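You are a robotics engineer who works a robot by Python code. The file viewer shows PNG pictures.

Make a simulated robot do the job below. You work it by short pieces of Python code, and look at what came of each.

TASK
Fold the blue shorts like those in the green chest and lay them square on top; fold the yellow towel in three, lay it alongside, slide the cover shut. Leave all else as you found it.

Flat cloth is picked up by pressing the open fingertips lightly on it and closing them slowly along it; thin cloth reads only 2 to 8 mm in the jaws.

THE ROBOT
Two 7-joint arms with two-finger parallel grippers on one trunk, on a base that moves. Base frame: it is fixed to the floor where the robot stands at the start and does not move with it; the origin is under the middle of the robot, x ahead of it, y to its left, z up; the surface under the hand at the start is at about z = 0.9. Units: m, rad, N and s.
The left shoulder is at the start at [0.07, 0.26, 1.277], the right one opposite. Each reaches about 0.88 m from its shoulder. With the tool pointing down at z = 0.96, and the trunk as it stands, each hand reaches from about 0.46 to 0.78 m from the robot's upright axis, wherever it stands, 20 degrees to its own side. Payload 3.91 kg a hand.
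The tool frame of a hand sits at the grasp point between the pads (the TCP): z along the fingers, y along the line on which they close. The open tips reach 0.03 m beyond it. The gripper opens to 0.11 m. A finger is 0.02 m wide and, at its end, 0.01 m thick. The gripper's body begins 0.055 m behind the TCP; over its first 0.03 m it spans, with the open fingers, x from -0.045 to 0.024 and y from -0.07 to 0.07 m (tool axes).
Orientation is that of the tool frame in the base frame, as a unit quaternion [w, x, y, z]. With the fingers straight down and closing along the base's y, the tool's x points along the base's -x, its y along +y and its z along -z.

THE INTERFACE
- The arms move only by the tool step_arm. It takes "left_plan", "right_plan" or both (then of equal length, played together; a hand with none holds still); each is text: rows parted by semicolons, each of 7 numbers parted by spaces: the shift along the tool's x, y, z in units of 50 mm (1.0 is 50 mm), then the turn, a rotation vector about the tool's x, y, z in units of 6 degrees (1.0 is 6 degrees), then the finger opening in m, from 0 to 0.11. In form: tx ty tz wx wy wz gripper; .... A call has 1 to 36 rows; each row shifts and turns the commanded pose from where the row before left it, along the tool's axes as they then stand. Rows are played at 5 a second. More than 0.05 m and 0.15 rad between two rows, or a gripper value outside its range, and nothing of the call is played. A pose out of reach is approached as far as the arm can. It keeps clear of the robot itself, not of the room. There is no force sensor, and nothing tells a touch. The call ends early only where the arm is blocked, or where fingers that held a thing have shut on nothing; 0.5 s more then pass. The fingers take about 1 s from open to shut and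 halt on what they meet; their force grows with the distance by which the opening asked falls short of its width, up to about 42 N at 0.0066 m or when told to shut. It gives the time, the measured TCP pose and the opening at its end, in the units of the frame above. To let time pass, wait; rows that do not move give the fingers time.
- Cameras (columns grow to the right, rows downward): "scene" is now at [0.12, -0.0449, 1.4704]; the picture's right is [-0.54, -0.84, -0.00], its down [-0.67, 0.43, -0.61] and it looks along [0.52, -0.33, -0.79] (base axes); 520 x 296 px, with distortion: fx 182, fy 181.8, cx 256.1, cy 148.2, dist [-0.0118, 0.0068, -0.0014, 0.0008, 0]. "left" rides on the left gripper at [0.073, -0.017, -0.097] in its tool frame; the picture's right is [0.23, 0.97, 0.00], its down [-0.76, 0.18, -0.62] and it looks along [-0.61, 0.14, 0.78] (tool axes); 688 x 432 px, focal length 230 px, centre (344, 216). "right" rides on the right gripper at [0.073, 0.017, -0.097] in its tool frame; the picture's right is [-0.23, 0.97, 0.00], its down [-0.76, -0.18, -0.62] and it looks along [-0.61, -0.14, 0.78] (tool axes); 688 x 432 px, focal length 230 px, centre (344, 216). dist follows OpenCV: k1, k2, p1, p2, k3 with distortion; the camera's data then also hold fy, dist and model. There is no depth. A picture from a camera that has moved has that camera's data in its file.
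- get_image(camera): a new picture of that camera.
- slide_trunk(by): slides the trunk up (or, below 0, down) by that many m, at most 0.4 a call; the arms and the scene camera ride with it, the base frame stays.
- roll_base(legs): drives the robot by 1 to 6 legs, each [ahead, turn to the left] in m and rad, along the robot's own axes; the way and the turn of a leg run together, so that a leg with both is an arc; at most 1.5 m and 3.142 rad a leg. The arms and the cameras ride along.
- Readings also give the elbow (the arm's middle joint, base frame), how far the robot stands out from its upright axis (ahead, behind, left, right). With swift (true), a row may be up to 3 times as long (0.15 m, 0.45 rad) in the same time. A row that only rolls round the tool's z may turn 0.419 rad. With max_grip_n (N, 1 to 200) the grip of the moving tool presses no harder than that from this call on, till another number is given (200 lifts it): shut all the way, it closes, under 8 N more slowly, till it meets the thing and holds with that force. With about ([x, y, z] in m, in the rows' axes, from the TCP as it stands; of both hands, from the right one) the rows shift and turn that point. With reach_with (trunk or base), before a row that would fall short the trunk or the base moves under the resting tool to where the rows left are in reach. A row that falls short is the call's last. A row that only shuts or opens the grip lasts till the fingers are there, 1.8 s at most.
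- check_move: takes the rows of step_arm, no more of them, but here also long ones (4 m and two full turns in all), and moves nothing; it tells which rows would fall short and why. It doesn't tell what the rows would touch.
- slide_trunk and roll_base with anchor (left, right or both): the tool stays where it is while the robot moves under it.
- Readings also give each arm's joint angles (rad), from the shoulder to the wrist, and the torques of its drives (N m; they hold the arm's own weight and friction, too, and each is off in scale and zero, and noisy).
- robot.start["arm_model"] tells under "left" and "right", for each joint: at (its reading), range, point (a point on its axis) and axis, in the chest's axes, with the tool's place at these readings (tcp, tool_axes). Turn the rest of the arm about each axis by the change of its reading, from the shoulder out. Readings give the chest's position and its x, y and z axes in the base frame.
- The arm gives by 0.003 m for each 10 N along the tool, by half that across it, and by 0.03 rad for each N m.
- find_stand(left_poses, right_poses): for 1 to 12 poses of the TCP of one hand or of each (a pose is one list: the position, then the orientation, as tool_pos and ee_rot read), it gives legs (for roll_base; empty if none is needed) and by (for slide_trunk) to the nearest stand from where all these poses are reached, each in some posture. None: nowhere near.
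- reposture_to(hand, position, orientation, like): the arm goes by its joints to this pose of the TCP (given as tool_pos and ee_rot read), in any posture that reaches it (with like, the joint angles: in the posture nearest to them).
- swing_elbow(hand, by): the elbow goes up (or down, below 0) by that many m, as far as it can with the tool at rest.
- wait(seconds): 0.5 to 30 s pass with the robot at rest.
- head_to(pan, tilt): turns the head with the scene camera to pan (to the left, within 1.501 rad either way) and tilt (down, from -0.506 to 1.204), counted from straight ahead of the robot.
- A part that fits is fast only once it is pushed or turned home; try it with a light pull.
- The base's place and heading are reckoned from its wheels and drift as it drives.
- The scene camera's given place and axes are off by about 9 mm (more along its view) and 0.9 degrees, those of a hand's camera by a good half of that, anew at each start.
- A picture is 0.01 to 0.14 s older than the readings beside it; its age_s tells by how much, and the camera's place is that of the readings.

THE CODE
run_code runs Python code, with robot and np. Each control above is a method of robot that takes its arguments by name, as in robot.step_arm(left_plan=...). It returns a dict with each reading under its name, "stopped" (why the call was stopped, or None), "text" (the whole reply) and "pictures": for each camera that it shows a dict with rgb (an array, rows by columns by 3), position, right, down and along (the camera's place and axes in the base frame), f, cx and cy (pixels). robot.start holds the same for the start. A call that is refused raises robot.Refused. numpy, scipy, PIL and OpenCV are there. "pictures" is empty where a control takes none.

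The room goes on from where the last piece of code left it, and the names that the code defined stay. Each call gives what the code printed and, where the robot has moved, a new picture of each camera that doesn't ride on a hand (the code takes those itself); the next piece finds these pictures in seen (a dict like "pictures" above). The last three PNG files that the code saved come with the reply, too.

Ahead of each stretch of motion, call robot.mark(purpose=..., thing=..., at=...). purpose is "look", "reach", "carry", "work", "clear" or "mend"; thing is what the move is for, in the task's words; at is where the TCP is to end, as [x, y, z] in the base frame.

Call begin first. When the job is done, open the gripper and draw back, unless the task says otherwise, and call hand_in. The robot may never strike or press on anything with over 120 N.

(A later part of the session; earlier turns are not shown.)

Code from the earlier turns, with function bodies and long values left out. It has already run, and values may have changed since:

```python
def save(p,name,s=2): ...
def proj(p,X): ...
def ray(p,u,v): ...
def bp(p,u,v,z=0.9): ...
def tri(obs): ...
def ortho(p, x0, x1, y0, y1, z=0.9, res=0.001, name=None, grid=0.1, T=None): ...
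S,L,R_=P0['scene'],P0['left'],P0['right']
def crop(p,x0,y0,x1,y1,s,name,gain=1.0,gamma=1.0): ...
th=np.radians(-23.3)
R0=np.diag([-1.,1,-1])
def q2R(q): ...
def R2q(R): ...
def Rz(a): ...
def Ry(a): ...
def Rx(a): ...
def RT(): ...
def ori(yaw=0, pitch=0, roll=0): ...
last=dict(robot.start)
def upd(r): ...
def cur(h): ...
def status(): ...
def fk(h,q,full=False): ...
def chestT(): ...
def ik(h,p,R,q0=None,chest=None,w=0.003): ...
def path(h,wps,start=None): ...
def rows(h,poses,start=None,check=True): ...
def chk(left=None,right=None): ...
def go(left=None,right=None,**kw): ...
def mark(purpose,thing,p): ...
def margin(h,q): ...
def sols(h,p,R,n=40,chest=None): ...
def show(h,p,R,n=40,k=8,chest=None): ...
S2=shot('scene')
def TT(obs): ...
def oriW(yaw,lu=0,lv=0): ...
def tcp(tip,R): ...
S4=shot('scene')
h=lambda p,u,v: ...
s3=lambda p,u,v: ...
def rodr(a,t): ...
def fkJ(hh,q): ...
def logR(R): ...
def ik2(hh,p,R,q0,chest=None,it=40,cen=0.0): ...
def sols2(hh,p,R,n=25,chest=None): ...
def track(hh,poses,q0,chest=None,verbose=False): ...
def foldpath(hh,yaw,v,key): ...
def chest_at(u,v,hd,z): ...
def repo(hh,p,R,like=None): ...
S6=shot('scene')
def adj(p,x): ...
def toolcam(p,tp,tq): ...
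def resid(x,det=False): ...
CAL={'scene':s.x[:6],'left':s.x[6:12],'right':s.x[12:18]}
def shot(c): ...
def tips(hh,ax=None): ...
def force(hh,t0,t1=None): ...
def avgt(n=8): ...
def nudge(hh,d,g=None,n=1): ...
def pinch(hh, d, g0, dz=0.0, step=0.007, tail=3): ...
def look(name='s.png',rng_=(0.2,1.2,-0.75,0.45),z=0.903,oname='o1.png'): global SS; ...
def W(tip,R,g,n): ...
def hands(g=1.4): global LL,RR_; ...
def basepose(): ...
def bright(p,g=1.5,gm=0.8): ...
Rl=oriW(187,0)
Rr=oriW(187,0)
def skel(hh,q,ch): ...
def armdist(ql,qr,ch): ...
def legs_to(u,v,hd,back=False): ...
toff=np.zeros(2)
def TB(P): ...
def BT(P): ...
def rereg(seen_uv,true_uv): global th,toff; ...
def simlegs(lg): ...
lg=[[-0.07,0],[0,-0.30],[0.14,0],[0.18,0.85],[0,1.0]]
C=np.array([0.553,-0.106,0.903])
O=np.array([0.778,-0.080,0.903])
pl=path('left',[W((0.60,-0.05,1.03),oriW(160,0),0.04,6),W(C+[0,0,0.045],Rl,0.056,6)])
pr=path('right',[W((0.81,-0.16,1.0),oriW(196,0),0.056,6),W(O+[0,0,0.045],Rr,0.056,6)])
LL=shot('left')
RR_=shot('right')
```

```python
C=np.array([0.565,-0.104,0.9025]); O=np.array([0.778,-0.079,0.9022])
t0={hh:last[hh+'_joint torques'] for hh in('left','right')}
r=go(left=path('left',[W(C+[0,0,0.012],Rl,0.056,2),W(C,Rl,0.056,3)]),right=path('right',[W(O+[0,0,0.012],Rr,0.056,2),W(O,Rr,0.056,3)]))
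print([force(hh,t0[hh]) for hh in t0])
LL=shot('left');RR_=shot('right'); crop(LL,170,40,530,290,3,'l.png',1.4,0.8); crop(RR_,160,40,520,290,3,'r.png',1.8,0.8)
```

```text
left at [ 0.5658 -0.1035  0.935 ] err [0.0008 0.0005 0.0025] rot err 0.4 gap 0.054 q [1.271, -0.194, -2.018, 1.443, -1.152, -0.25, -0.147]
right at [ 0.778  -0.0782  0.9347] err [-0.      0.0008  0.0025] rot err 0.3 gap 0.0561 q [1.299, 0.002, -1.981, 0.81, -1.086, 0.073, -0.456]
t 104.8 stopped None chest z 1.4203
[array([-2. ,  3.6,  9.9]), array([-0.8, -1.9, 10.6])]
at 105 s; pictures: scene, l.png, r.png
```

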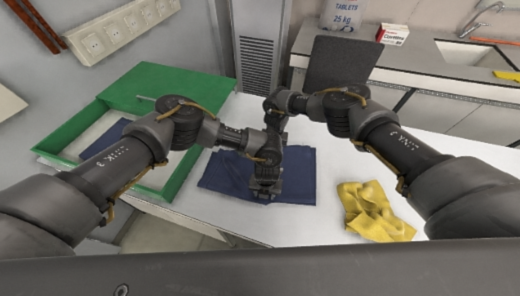

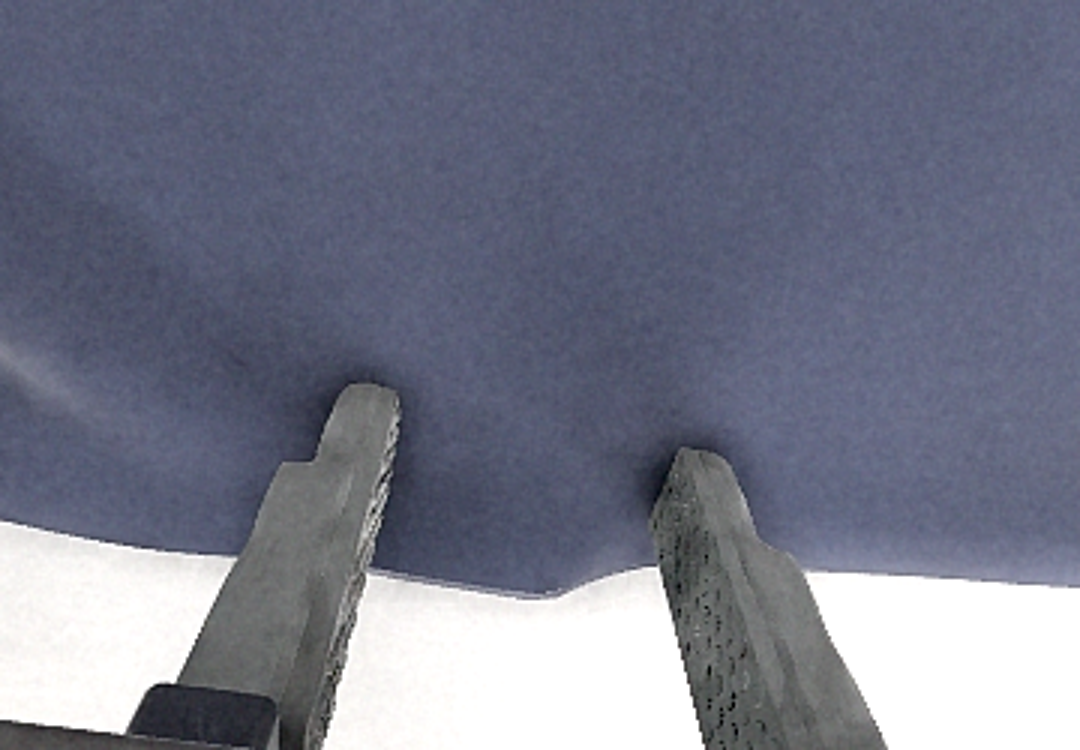

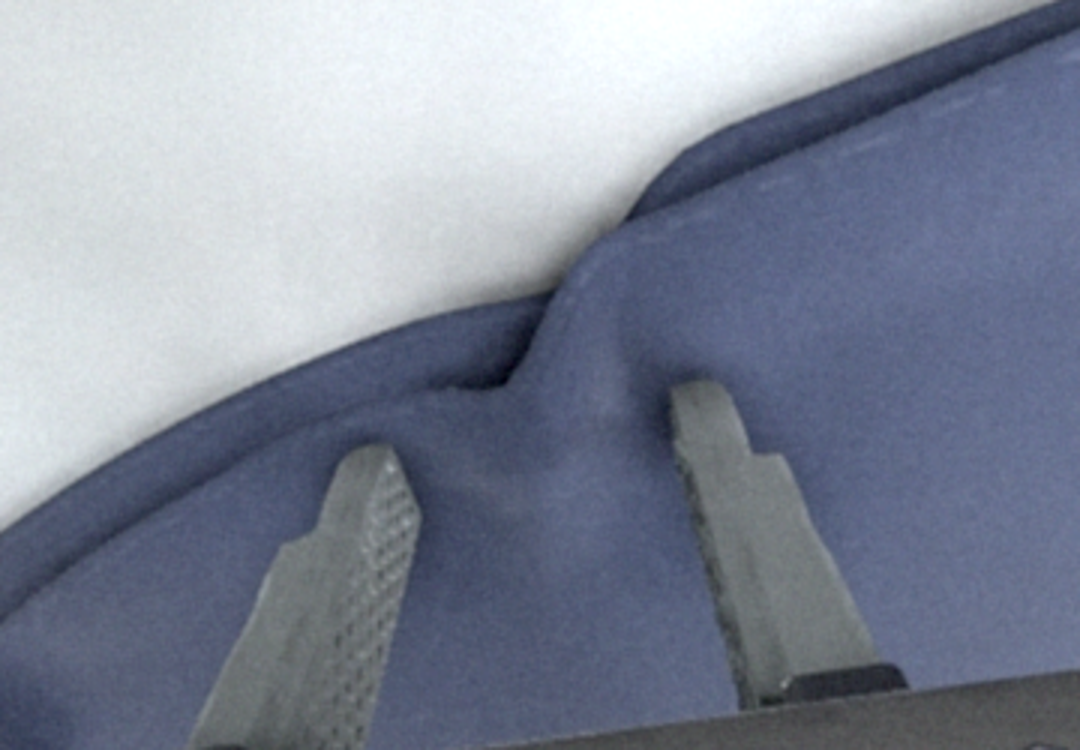

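```python
r=go(left=pinch('left',(0,0,0),0.054,0.0,step=0.008,tail=2),right=pinch('right',(0,0,0),0.054,0.0,step=0.008,tail=2))
LL=shot('left');RR_=shot('right'); crop(LL,170,40,530,290,4,'l.png',1.4,0.8); crop(RR_,160,40,520,290,4,'r.png',1.8,0.8)
SS=shot('scene'); crop(SS,170,110,350,230,7,'s.png',1.4,0.8)
```

```text
left at [ 0.5661 -0.1039  0.9365] err [ 0.0003 -0.0004  0.0015] rot err 0.3 gap 0.0081 q [1.272, -0.192, -2.014, 1.449, -1.152, -0.253, -0.145]
right at [ 0.7778 -0.0783  0.9346] err [-0.0002 -0.0001 -0.0001] rot err 0.5 gap 0.0081 q [1.299, 0.007, -1.976, 0.824, -1.08, 0.061, -0.452]
t 112.9 stopped None chest z 1.4202
at 113 s; pictures: scene, l.png, r.png, s.png
```

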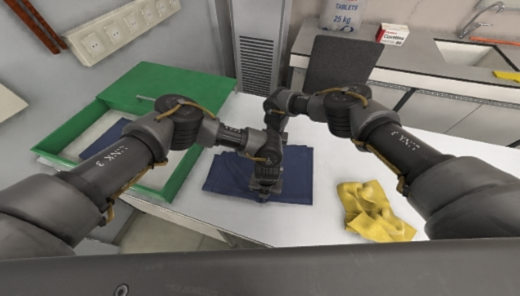

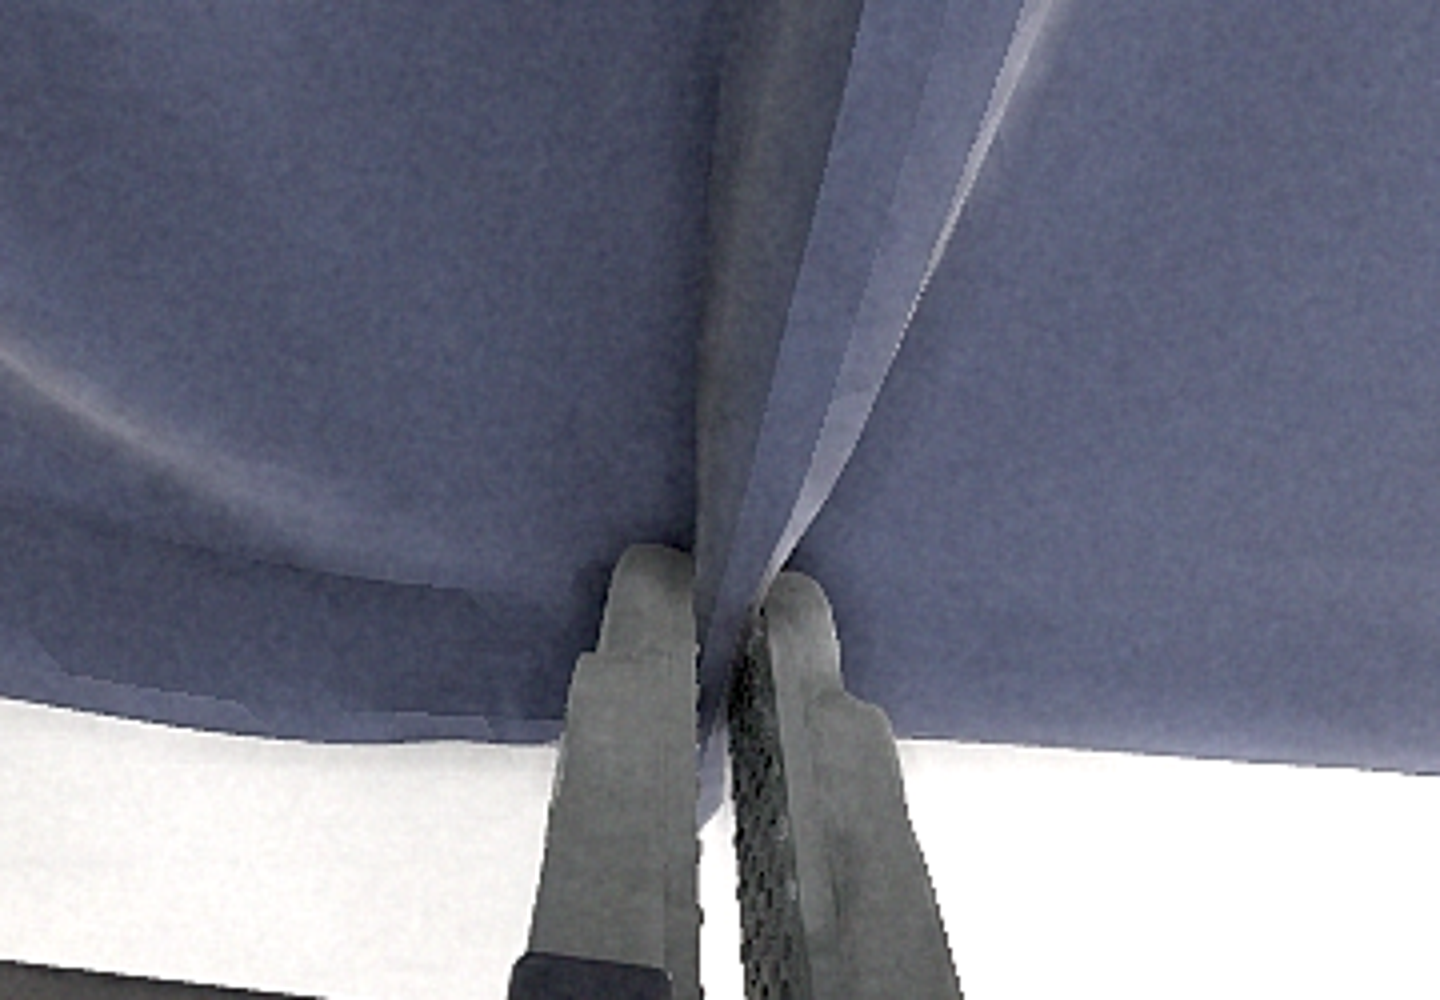

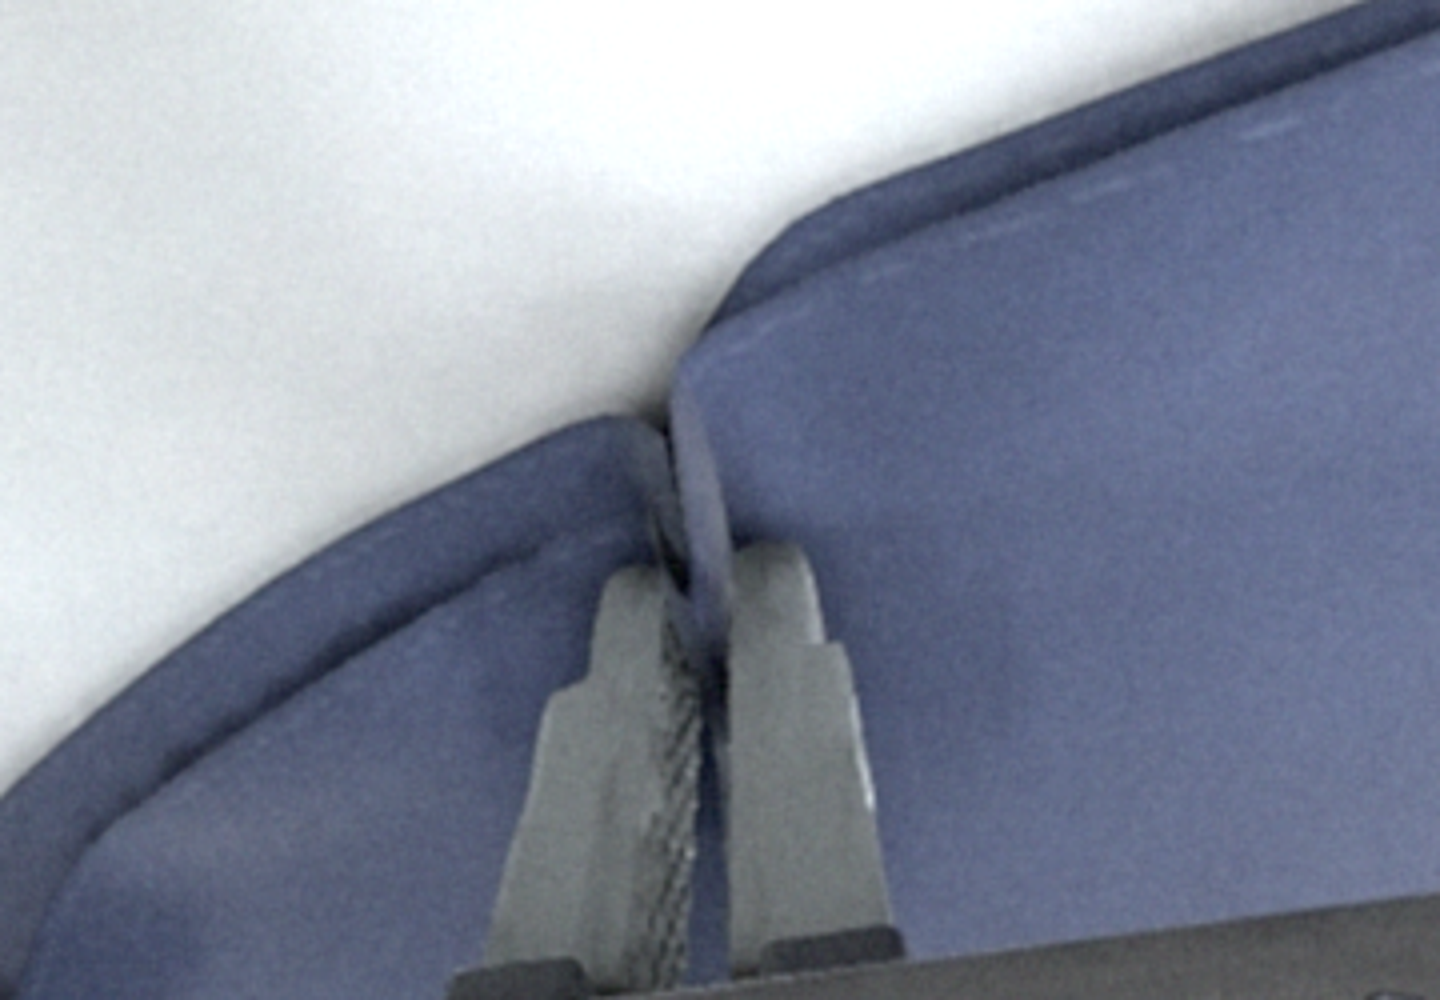

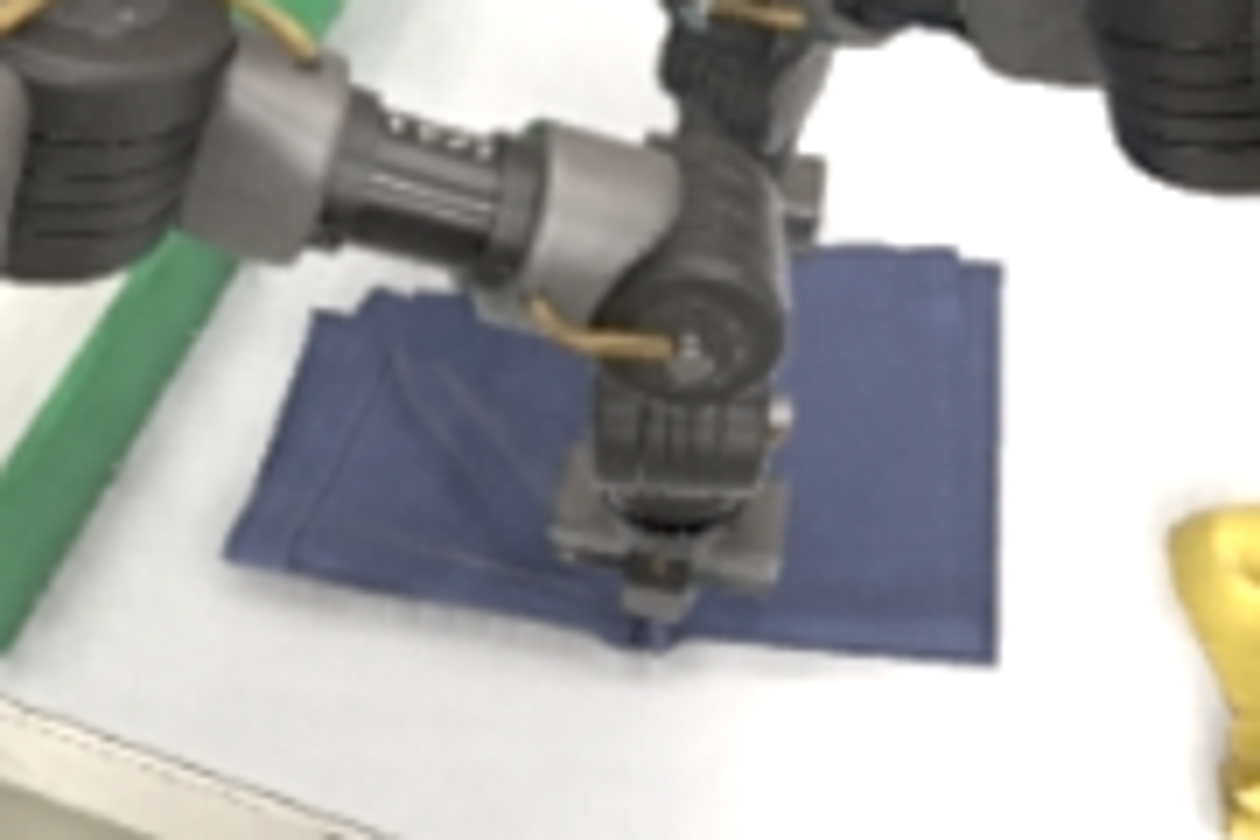

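```python
D=np.linalg.norm((cur('right')[0]-cur('left')[0])[:2]); print(D)
def pairR(phi,a): return Rz(phi)@Rx(a)@Rz(180)@R0
def pair(c,phi,a,g=0,n=1,d=None):
    e=np.array([np.cos(np.radians(phi)),np.sin(np.radians(phi)),0])*(D if d is None else d)/2; R=pairR(phi,a); c=np.array(c,float)
    return W(c-e,R,g,n),W(c+e,R,g,n)
def pairpath(keys,start=None):
    ws=[pair(*k) for k in keys]
    return path('left',[w[0] for w in ws],start=None if start is None else start[0]),path('right',[w[1] for w in ws],start=None if start is None else start[1])
keys=[((0.70,0.595,1.29),-91,35,0,1),((0.735,0.595,1.19),-91,35,0,3),((0.61,0.595,1.06),-91,30,0,4),((0.485,0.595,0.95),-91,20,0,4)]
st=pair(*keys[0]); PL,PR=pairpath(keys[1:],start=(st[0][:3],st[1][:3])); PL=[st[0][:3]]+PL; PR=[st[1][:3]]+PR
ql0=[2.0,0.3,-2.2,1.8,-1.2,0,-1.6]; qr0=[2.0,0.3,-2.2,1.8,-1.2,0,1.3]
out=[]
for ub in (0.0,0.04,0.08):
  for vb in (0.3,0.36,0.42,0.48):
    for hd in (0,10,20,30):
        ch=chest_at(ub,vb,hd,1.42)
        a=track('left',[PL[0]]*3+PL,ql0,ch)[3:]; b=track('right',[PR[0]]*3+PR,qr0,ch)[3:]
        e=max(x[1] for x in a+b)
        if e<0.003: print(ub,vb,hd,'mL %.2f mR %.2f'%(min(margin('left',x[0]) for x in a),min(margin('right',x[0]) for x in b)),'elbow v %.2f'%max(x[3][1] for x in a),'dist %.3f'%min(armdist(x[0],y[0],ch) for x,y in zip(a,b)))
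```

```text
0.21317129262637602
0.0 0.3 10 mL 0.46 mR 0.04 elbow v 0.86 dist 0.213
0.0 0.3 20 mL 0.40 mR 0.19 elbow v 0.83 dist 0.195
0.0 0.36 10 mL 0.49 mR 0.14 elbow v 0.89 dist 0.210
0.0 0.36 20 mL 0.43 mR 0.29 elbow v 0.87 dist 0.201
0.0 0.42 0 mL 0.47 mR 0.05 elbow v 0.91 dist 0.213
0.0 0.42 10 mL 0.50 mR 0.29 elbow v 0.90 dist 0.210
0.0 0.42 20 mL 0.35 mR 0.30 elbow v 0.89 dist 0.205
0.0 0.48 0 mL 0.45 mR 0.24 elbow v 0.92 dist 0.213
0.0 0.48 10 mL 0.51 mR 0.33 elbow v 0.91 dist 0.209
0.0 0.48 20 mL 0.24 mR 0.31 elbow v 0.90 dist 0.201
0.04 0.3 10 mL 0.49 mR 0.04 elbow v 0.88 dist 0.212
0.04 0.3 20 mL 0.47 mR 0.14 elbow v 0.86 dist 0.206
0.04 0.3 30 mL 0.29 mR 0.25 elbow v 0.83 dist 0.190
0.04 0.36 10 mL 0.50 mR 0.11 elbow v 0.90 dist 0.210
0.04 0.36 20 mL 0.50 mR 0.24 elbow v 0.88 dist 0.205
0.04 0.36 30 mL 0.24 mR 0.25 elbow v 0.86 dist 0.196
0.04 0.42 0 mL 0.43 mR 0.11 elbow v 0.92 dist 0.211
0.04 0.42 10 mL 0.50 mR 0.23 elbow v 0.92 dist 0.207
0.04 0.42 20 mL 0.47 mR 0.27 elbow v 0.90 dist 0.199
0.04 0.42 30 mL 0.16 mR 0.24 elbow v 0.88 dist 0.190
0.04 0.48 0 mL 0.43 mR 0.24 elbow v 0.92 dist 0.208
0.04 0.48 10 mL 0.48 mR 0.29 elbow v 0.92 dist 0.201
0.04 0.48 20 mL 0.35 mR 0.26 elbow v 0.91 dist 0.192
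0.04 0.48 30 mL 0.06 mR 0.21 elbow v 0.90 dist 0.181
0.08 0.3 20 mL 0.49 mR 0.07 elbow v 0.87 dist 0.207
0.08 0.3 30 mL 0.45 mR 0.20 elbow v 0.85 dist 0.202
0.08 0.36 10 mL 0.47 mR 0.06 elbow v 0.92 dist 0.207
0.08 0.36 20 mL 0.50 mR 0.16 elbow v 0.90 dist 0.202
0.08 0.36 30 mL 0.38 mR 0.22 elbow v 0.88 dist 0.195
0.08 0.42 0 mL 0.32 mR 0.06 elbow v 0.93 dist 0.208
0.08 0.42 10 mL 0.45 mR 0.16 elbow v 0.92 dist 0.202
0.08 0.42 20 mL 0.49 mR 0.22 elbow v 0.92 dist 0.194
0.08 0.42 30 mL 0.29 mR 0.20 elbow v 0.90 dist 0.185
0.08 0.48 0 mL 0.33 mR 0.17 elbow v 0.91 dist 0.194
0.08 0.48 10 mL 0.43 mR 0.24 elbow v 0.92 dist 0.190
0.08 0.48 20 mL 0.43 mR 0.21 elbow v 0.92 dist 0.183
0.08 0.48 30 mL 0.19 mR 0.14 elbow v 0.91 dist 0.174
at 113 s; pictures: none, as the robot has not moved
```

```python
def totab(p,th_=None,toff_=None):
    t=th if th_ is None else th_; o=toff if toff_ is None else toff_
    M=Rz(-np.degrees(t)); q=dict(p); q.update(position=M@(p['position']-np.r_[o,0]),right=M@p['right'],down=M@p['down'],along=M@p['along']); return q
old=lambda p,c='scene':totab(adj(p,CAL[c]),np.radians(-23.3),np.zeros(2))
S2t,S6t,S0t=old(S2),old(S6),old(S)
SSt=totab(shot('scene'))
crop(SSt,0,0,200,160,7,'c1.png'); crop(S2t,0,0,260,160,5,'c2.png'); crop(S6t,0,0,260,160,5,'c3.png')
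```

```text
at 113 s; pictures: c1.png, c2.png, c3.png
```

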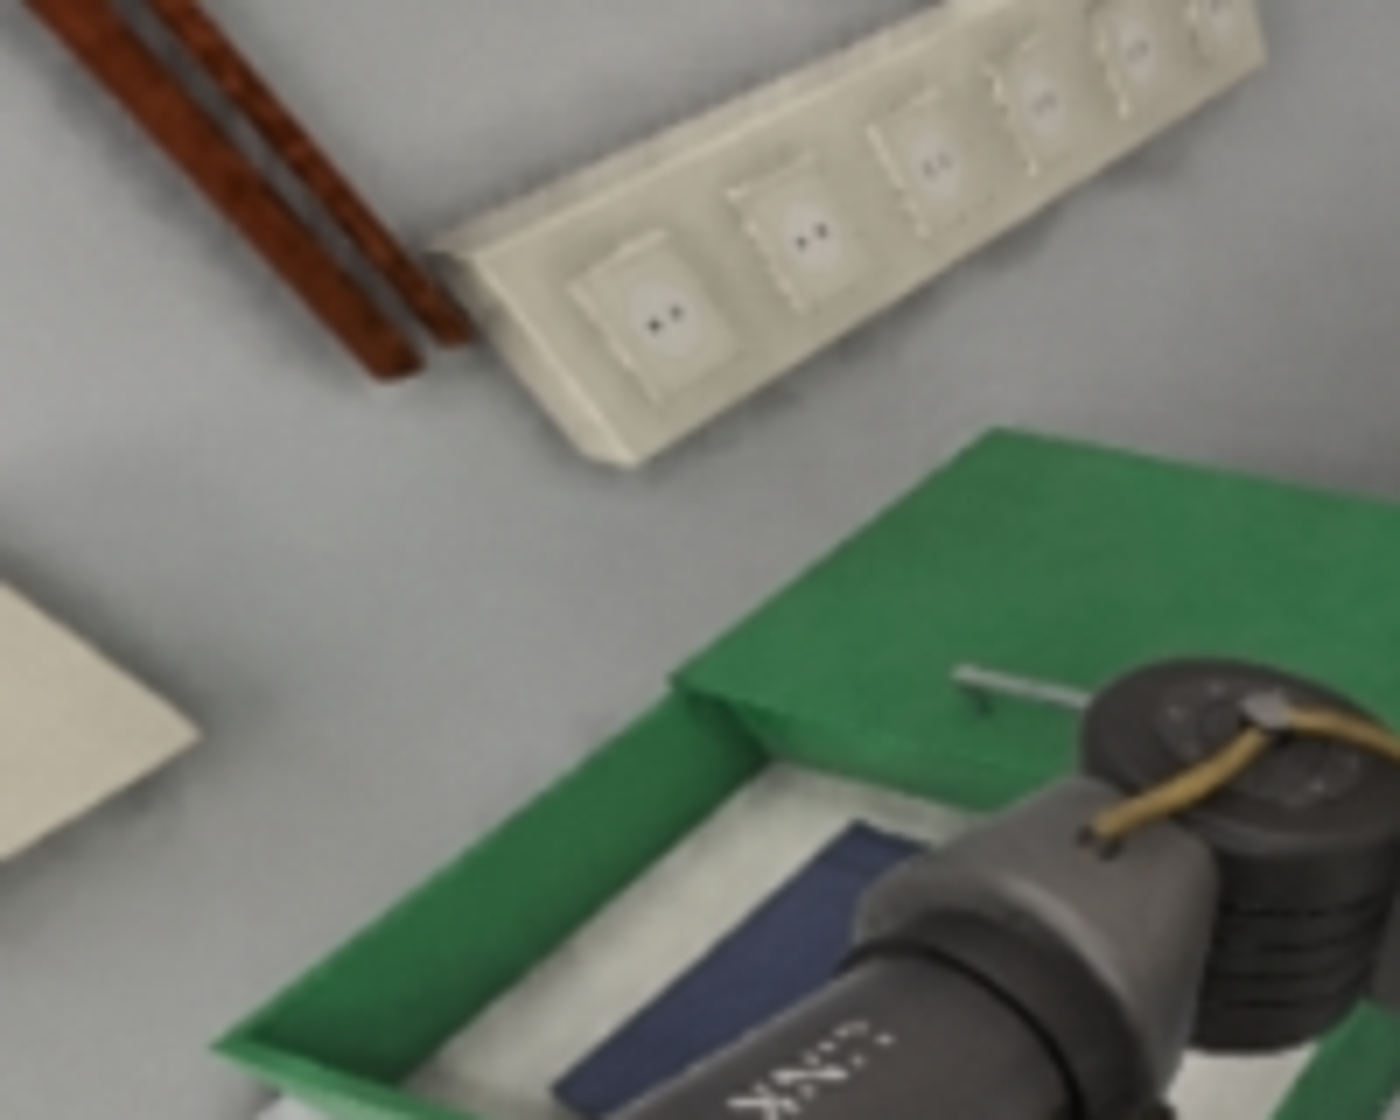

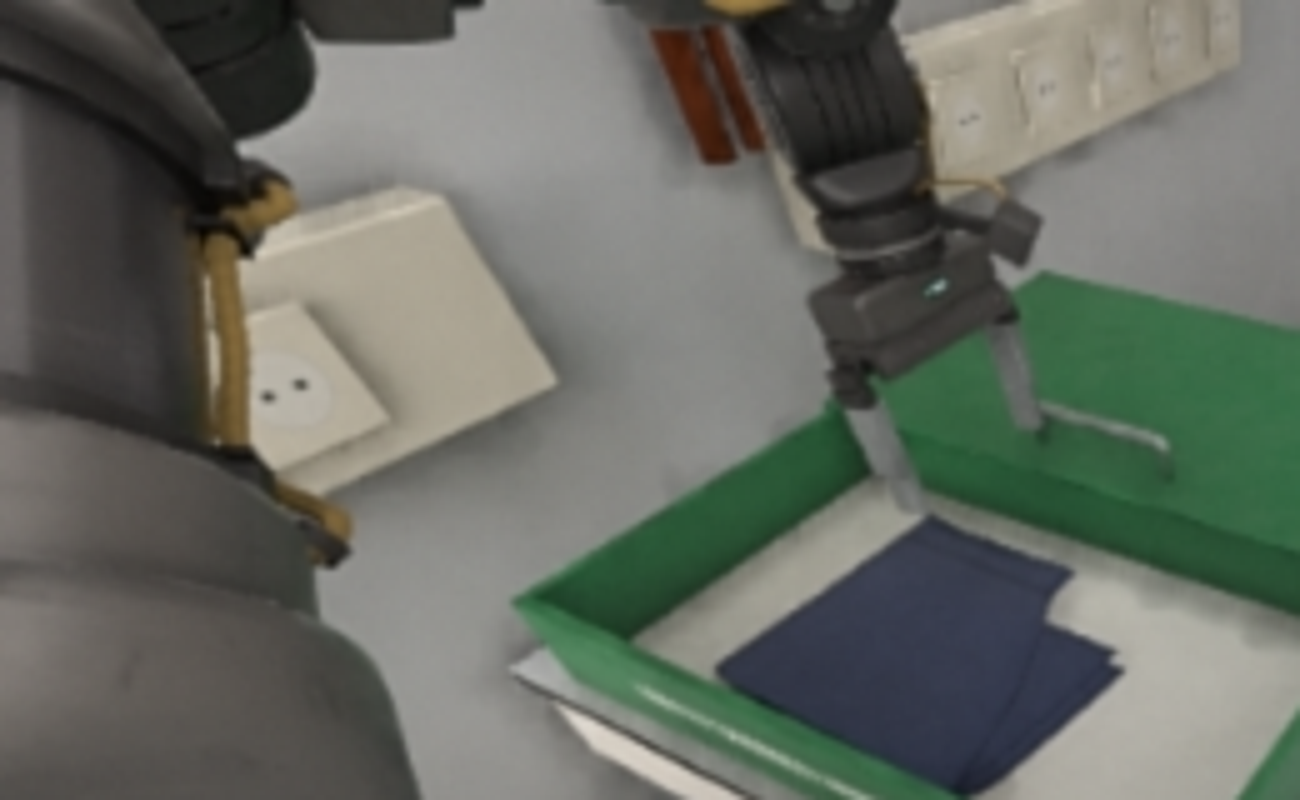

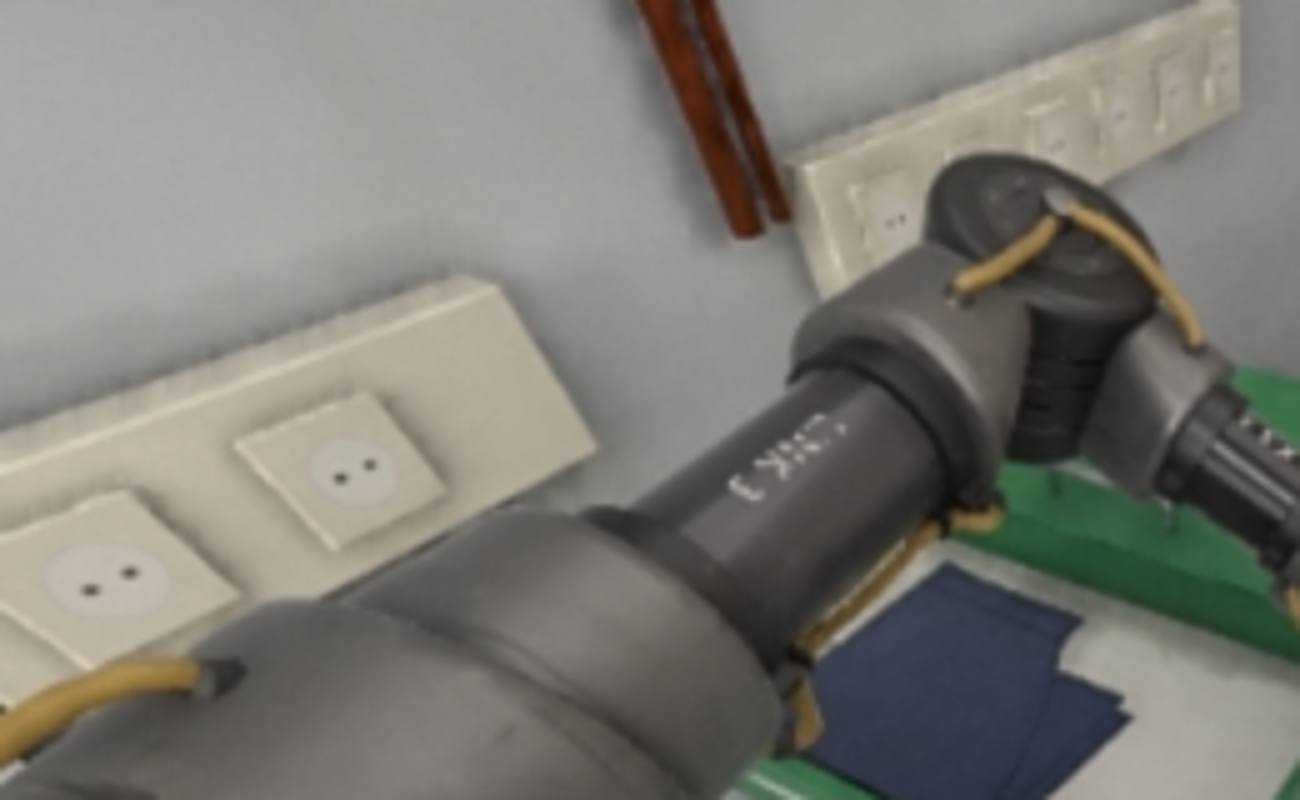

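```python
k=lambda p,u,v,s:(p,(u+.5)/s-.5,(v+.5)/s-.5)
print('box1 low corner',tri([k(SSt,202,736,7),k(S2t,557,381,5),k(S6t,598,446,5)]))
print('box1 top corner',tri([k(S2t,441,197,5),k(S6t,497,287,5)]))
print('pipe end',tri([k(SSt,400,375,7),k(S2t,717,163,5),k(S6t,749,237,5)]))
print('box2 socket',tri([k(SSt,665,318,7),k(S2t,968,119,5),k(S6t,895,220,5)]))
print('chest far-left top',tri([k(SSt,212,1046,7),k(S2t,513,602,5)]))
print('cover near-left',tri([k(SSt,668,684,7),k(totab(adj(S4,CAL['scene']),np.radians(-23.3),np.zeros(2)),495,243,3)]))
pL,_=cur('left');pR,_=cur('right'); c0=(pL+pR)/2-[0,0,0.03]; print(c0)
fw=np.array([np.cos(np.radians(20)),np.sin(np.radians(20)),0]); cb=np.r_[basepose()[:2],0]
pl,pr=pairpath([((c0[0],c0[1],1.0),6.8,0,0,5),((c0[0]-0.005,c0[1],1.12),0,0,0,5),((0.655,-0.06,1.22),-35,8,0,7),((cb+fw*0.52)+[0,0,1.30],-70,28,0,9)])
chk(left=pl,right=pr)
```

```text
box1 low corner (array([0.57667447, 0.93088577, 1.08966989]), [array([-0.9, -0.4]), array([0.4, 0.4]), array([0.2, 0.1])])
box1 top corner (array([0.55649649, 0.88689811, 1.24216444]), [array([-0.1,  0. ]), array([ 0.1, -0. ])])
pipe end (array([0.81694821, 0.95411453, 1.18476149]), [array([-0.9, -0.5]), array([0.7, 0.8]), array([-0. , -0.2])])
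box2 socket (array([0.78830053, 0.65046705, 1.26379962]), [array([-2.8,  2.8]), array([-8.3,  0. ]), array([10.8, -2.6])])
chest far-left top (array([0.44069545, 0.92122997, 0.95553274]), [array([-0.2, -0.1]), array([0.2, 0.1])])
cover near-left (array([0.7896912 , 0.90041532, 0.97401976]), [array([-0.3, -0.2]), array([0.2, 0.2])])
[ 0.67195823 -0.09109348  0.90555   ]
every row is in reach
at 113 s; pictures: scene
```

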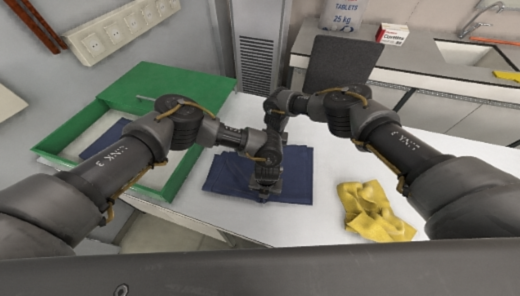

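```python
mark("work","blue shorts, second fold: lift by the fold line",pl[9][0])
r=go(left=pl[:10],right=pr[:10]); LL=shot('left');RR_=shot('right'); crop(LL,0,0,688,330,2,'l.png',1.4,0.8); crop(RR_,0,0,688,330,2,'r.png',1.7,0.8)
SS=shot('scene'); crop(SS,150,90,370,240,6,'s.png',1.4,0.8)
```

```text
left at [ 0.5608 -0.0911  1.146 ] err [ 0.0005 -0.     -0.004 ] rot err 0.6 gap 0.0078 q [1.81, -0.134, -1.869, 1.885, -1.182, 0.134, 0.087]
right at [ 0.7747 -0.0901  1.1472] err [ 0.0011  0.0009 -0.0028] rot err 0.4 gap 0.0081 q [1.768, 0.152, -1.99, 1.354, -1.232, 0.276, -0.012]
t 116.1 stopped None chest z 1.4168
at 119 s; pictures: scene, l.png, r.png, s.png
```

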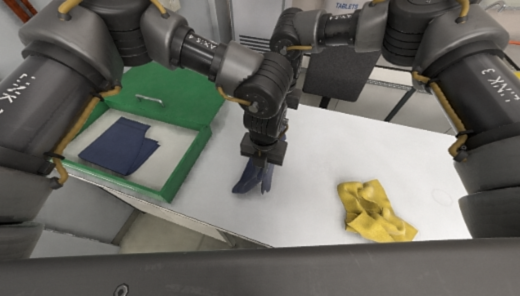

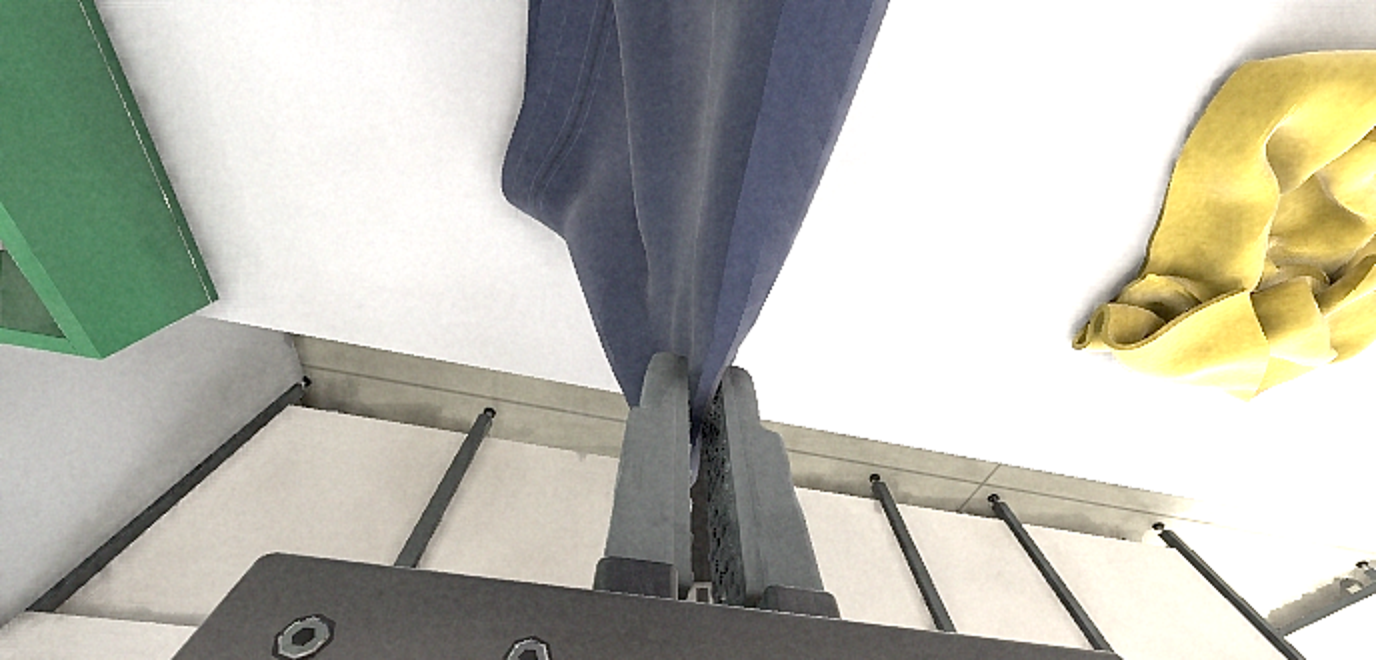

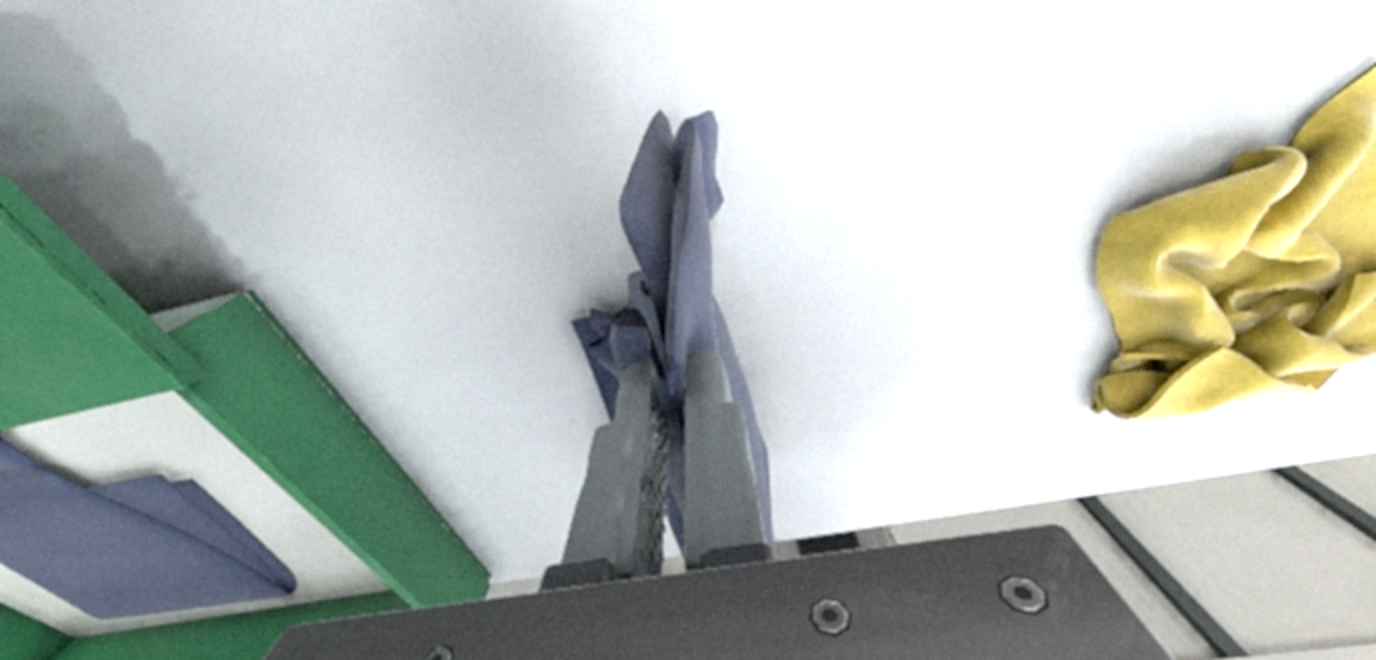

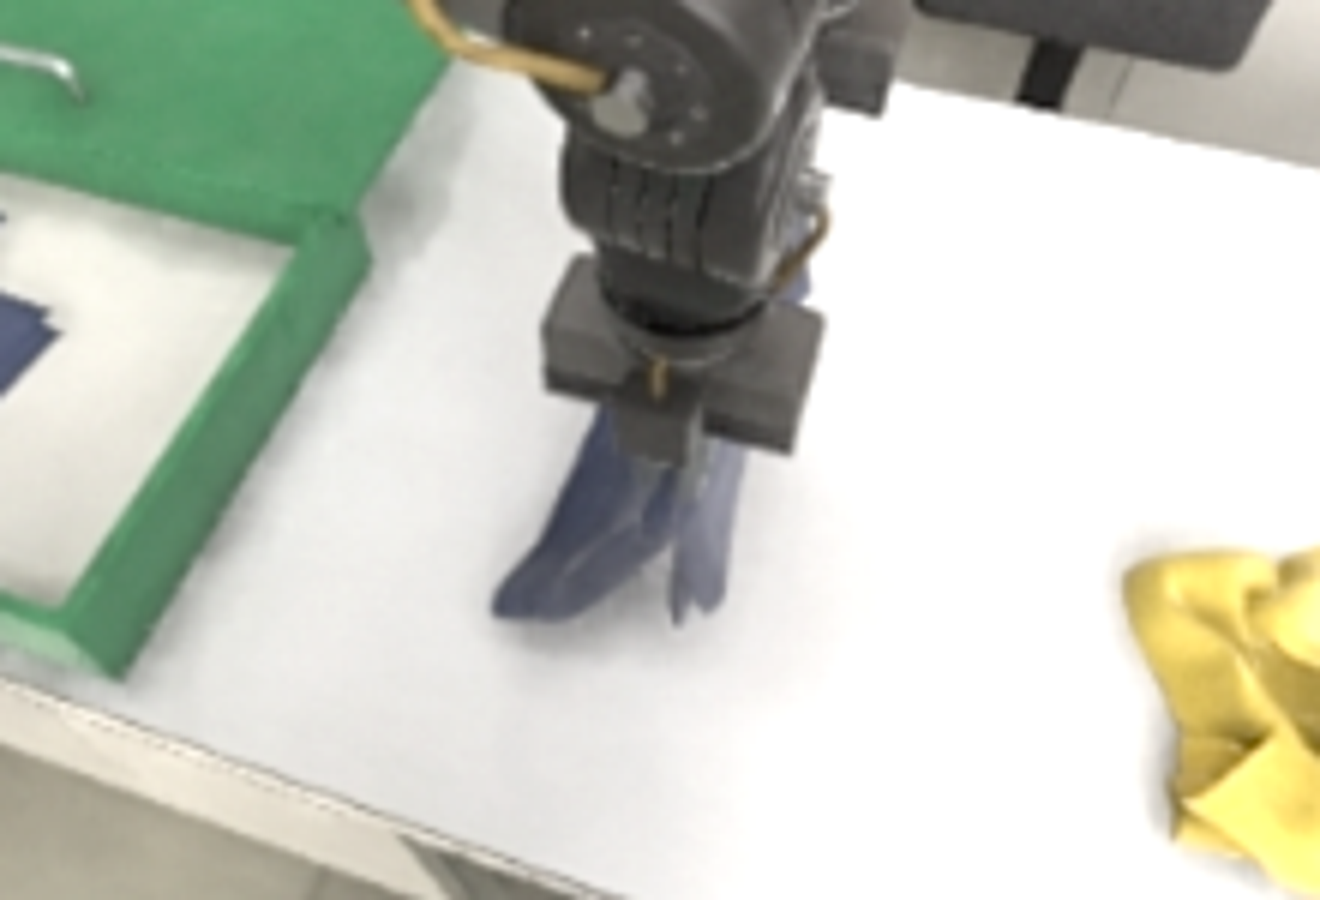

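```python
pl,pr=pairpath([((0.655,-0.06,1.225),-30,8,0,7),((cb+fw*0.52)+[0,0,1.30],-70,28,0,9)])
mark("carry","blue shorts, to the green chest",(0.49,0.49,0.98))
r=go(left=pl,right=pr); LL=shot('left');RR_=shot('right'); crop(LL,0,0,688,330,2,'l.png',1.4,0.8); crop(RR_,0,0,688,330,2,'r.png',1.7,0.8)
SS=shot('scene'); crop(SS,130,20,390,240,5,'s.png',1.4,0.8); print(last['stands out'],last['left_elbow'],last['right_elbow'])
```

```text
left at [0.6228 0.0831 1.3277] err [-0.0013 -0.0004  0.0012] rot err 0.5 gap 0.0069 q [2.276, 0.239, -1.937, 2.126, -1.194, 0.01, -1.299]
right at [ 0.6957 -0.1147  1.327 ] err [-0.0014  0.0021  0.0005] rot err 0.6 gap 0.0078 q [2.278, 0.237, -1.941, 2.121, -1.201, 0.023, 1.857]
t 123.7 stopped None chest z 1.4164
[0.53, 0.28, 0.4, 0.39] [0.492, 0.046, 1.651] [0.447, -0.595, 1.651]
at 127 s; pictures: scene, l.png, r.png, s.png
```

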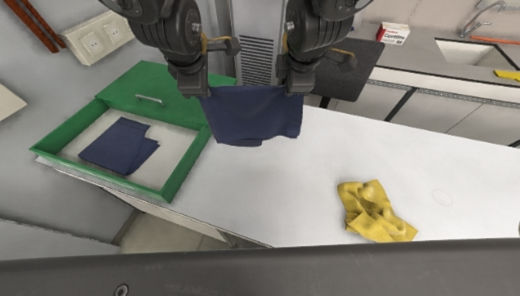

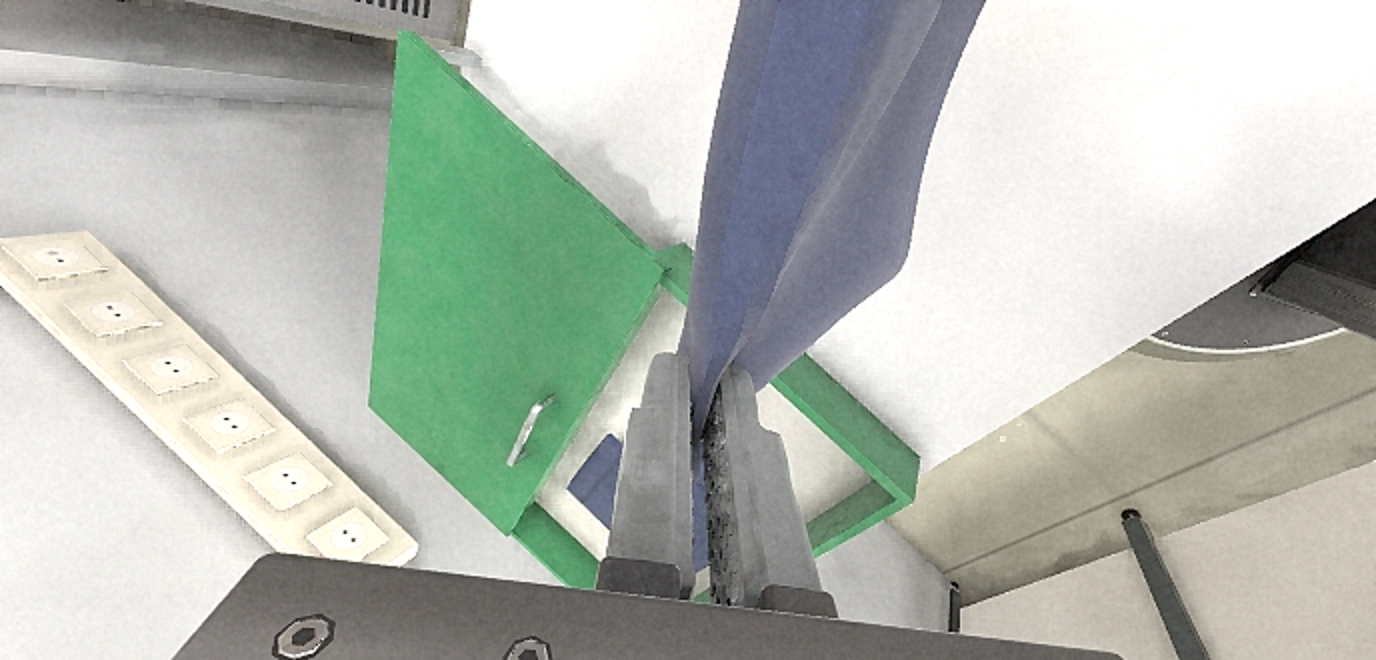

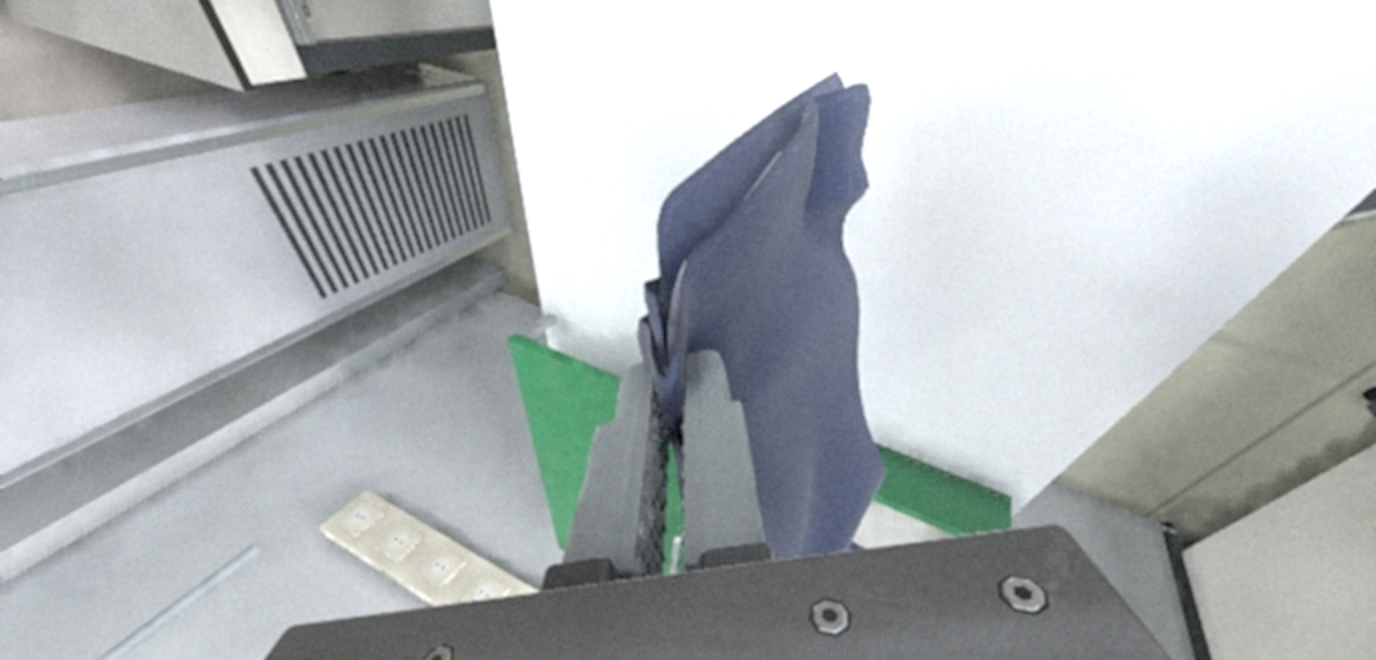

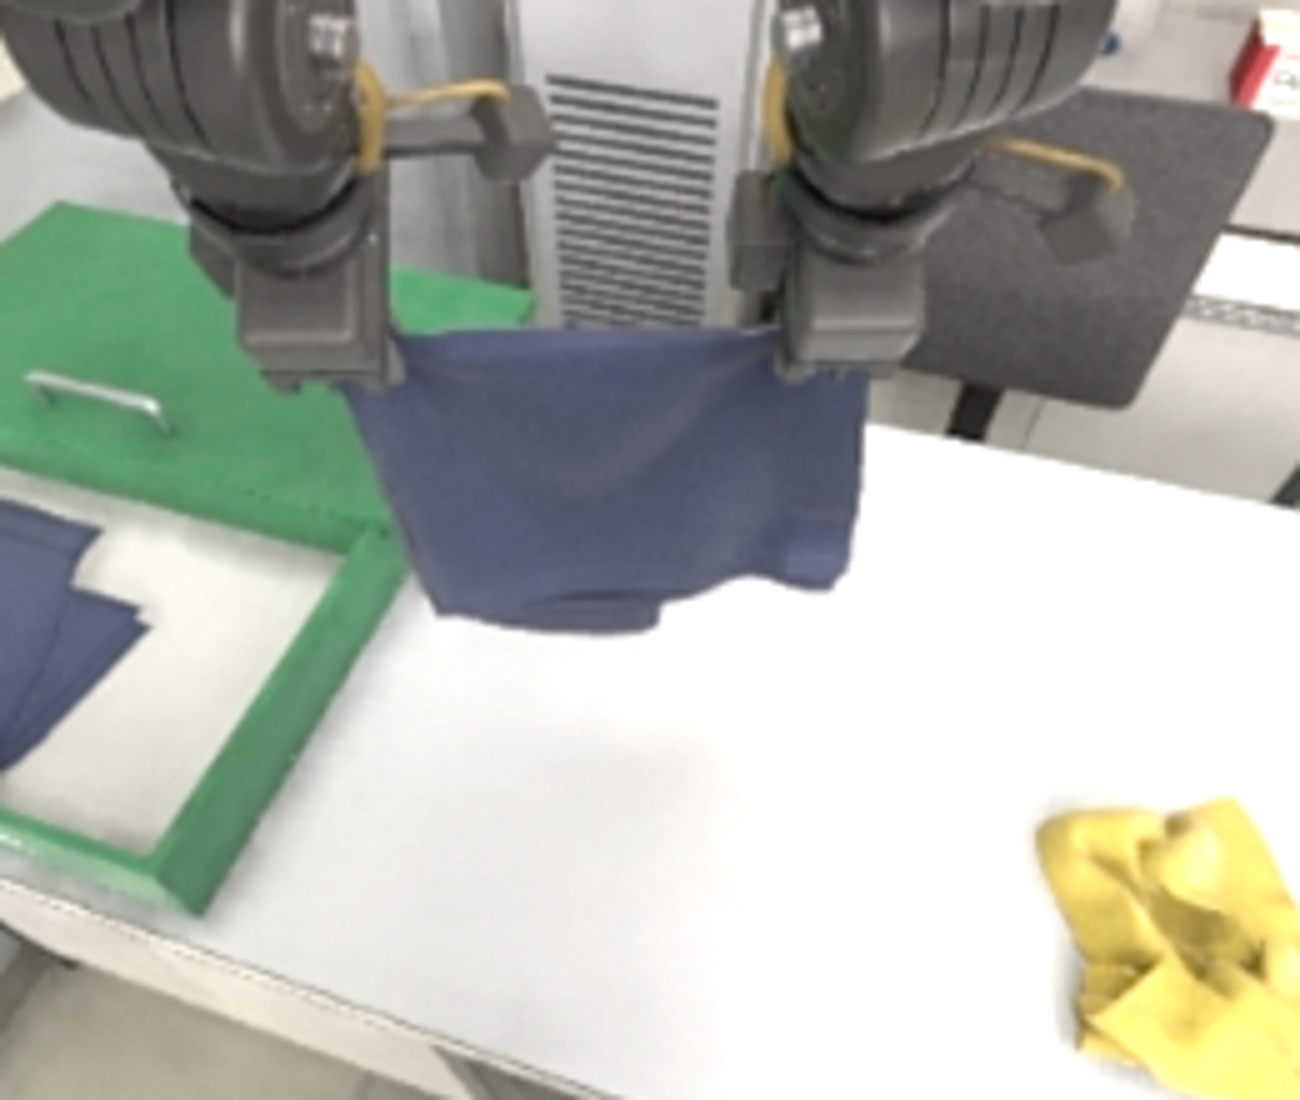

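```python
lg=[[-0.15,0],[0,1.22],[0.525,0],[0,-1.19]]
simlegs(lg)
r=upd(robot.roll_base(legs=lg)); status(); print(basepose())
look(rng_=(0.2,1.2,-0.15,1.05),z=0.92)
```

```text
-> 0.044 -0.241 20.1 min leg dist 0.383
  -> 0.044 -0.241 90.0 min leg dist 0.514
  -> 0.045 0.284 90.0 min leg dist 0.396
  -> 0.045 0.284 21.8 min leg dist 0.442
left p [0.5117 0.5508 1.3275] z [ 0.449  0.148 -0.881] y [-0.837 -0.276 -0.472] gap 0.0066 q [2.274, 0.241, -1.934, 2.124, -1.196, 0.012, -1.304]
right p [0.5804 0.351  1.3272] z [ 0.444  0.142 -0.885] y [-0.84  -0.277 -0.466] gap 0.0072 q [2.276, 0.239, -1.937, 2.119, -1.203, 0.024, 1.854]
t 139.6 stopped None base [0.1936, 0.2357, -0.094] chest [0.1978, 0.2348, 1.4164] out [0.53, 0.28, 0.4, 0.4]
(np.float64(0.0636), np.float64(0.2874), np.float64(18.91))
at 141 s; pictures: scene, s.png, o1.png
```

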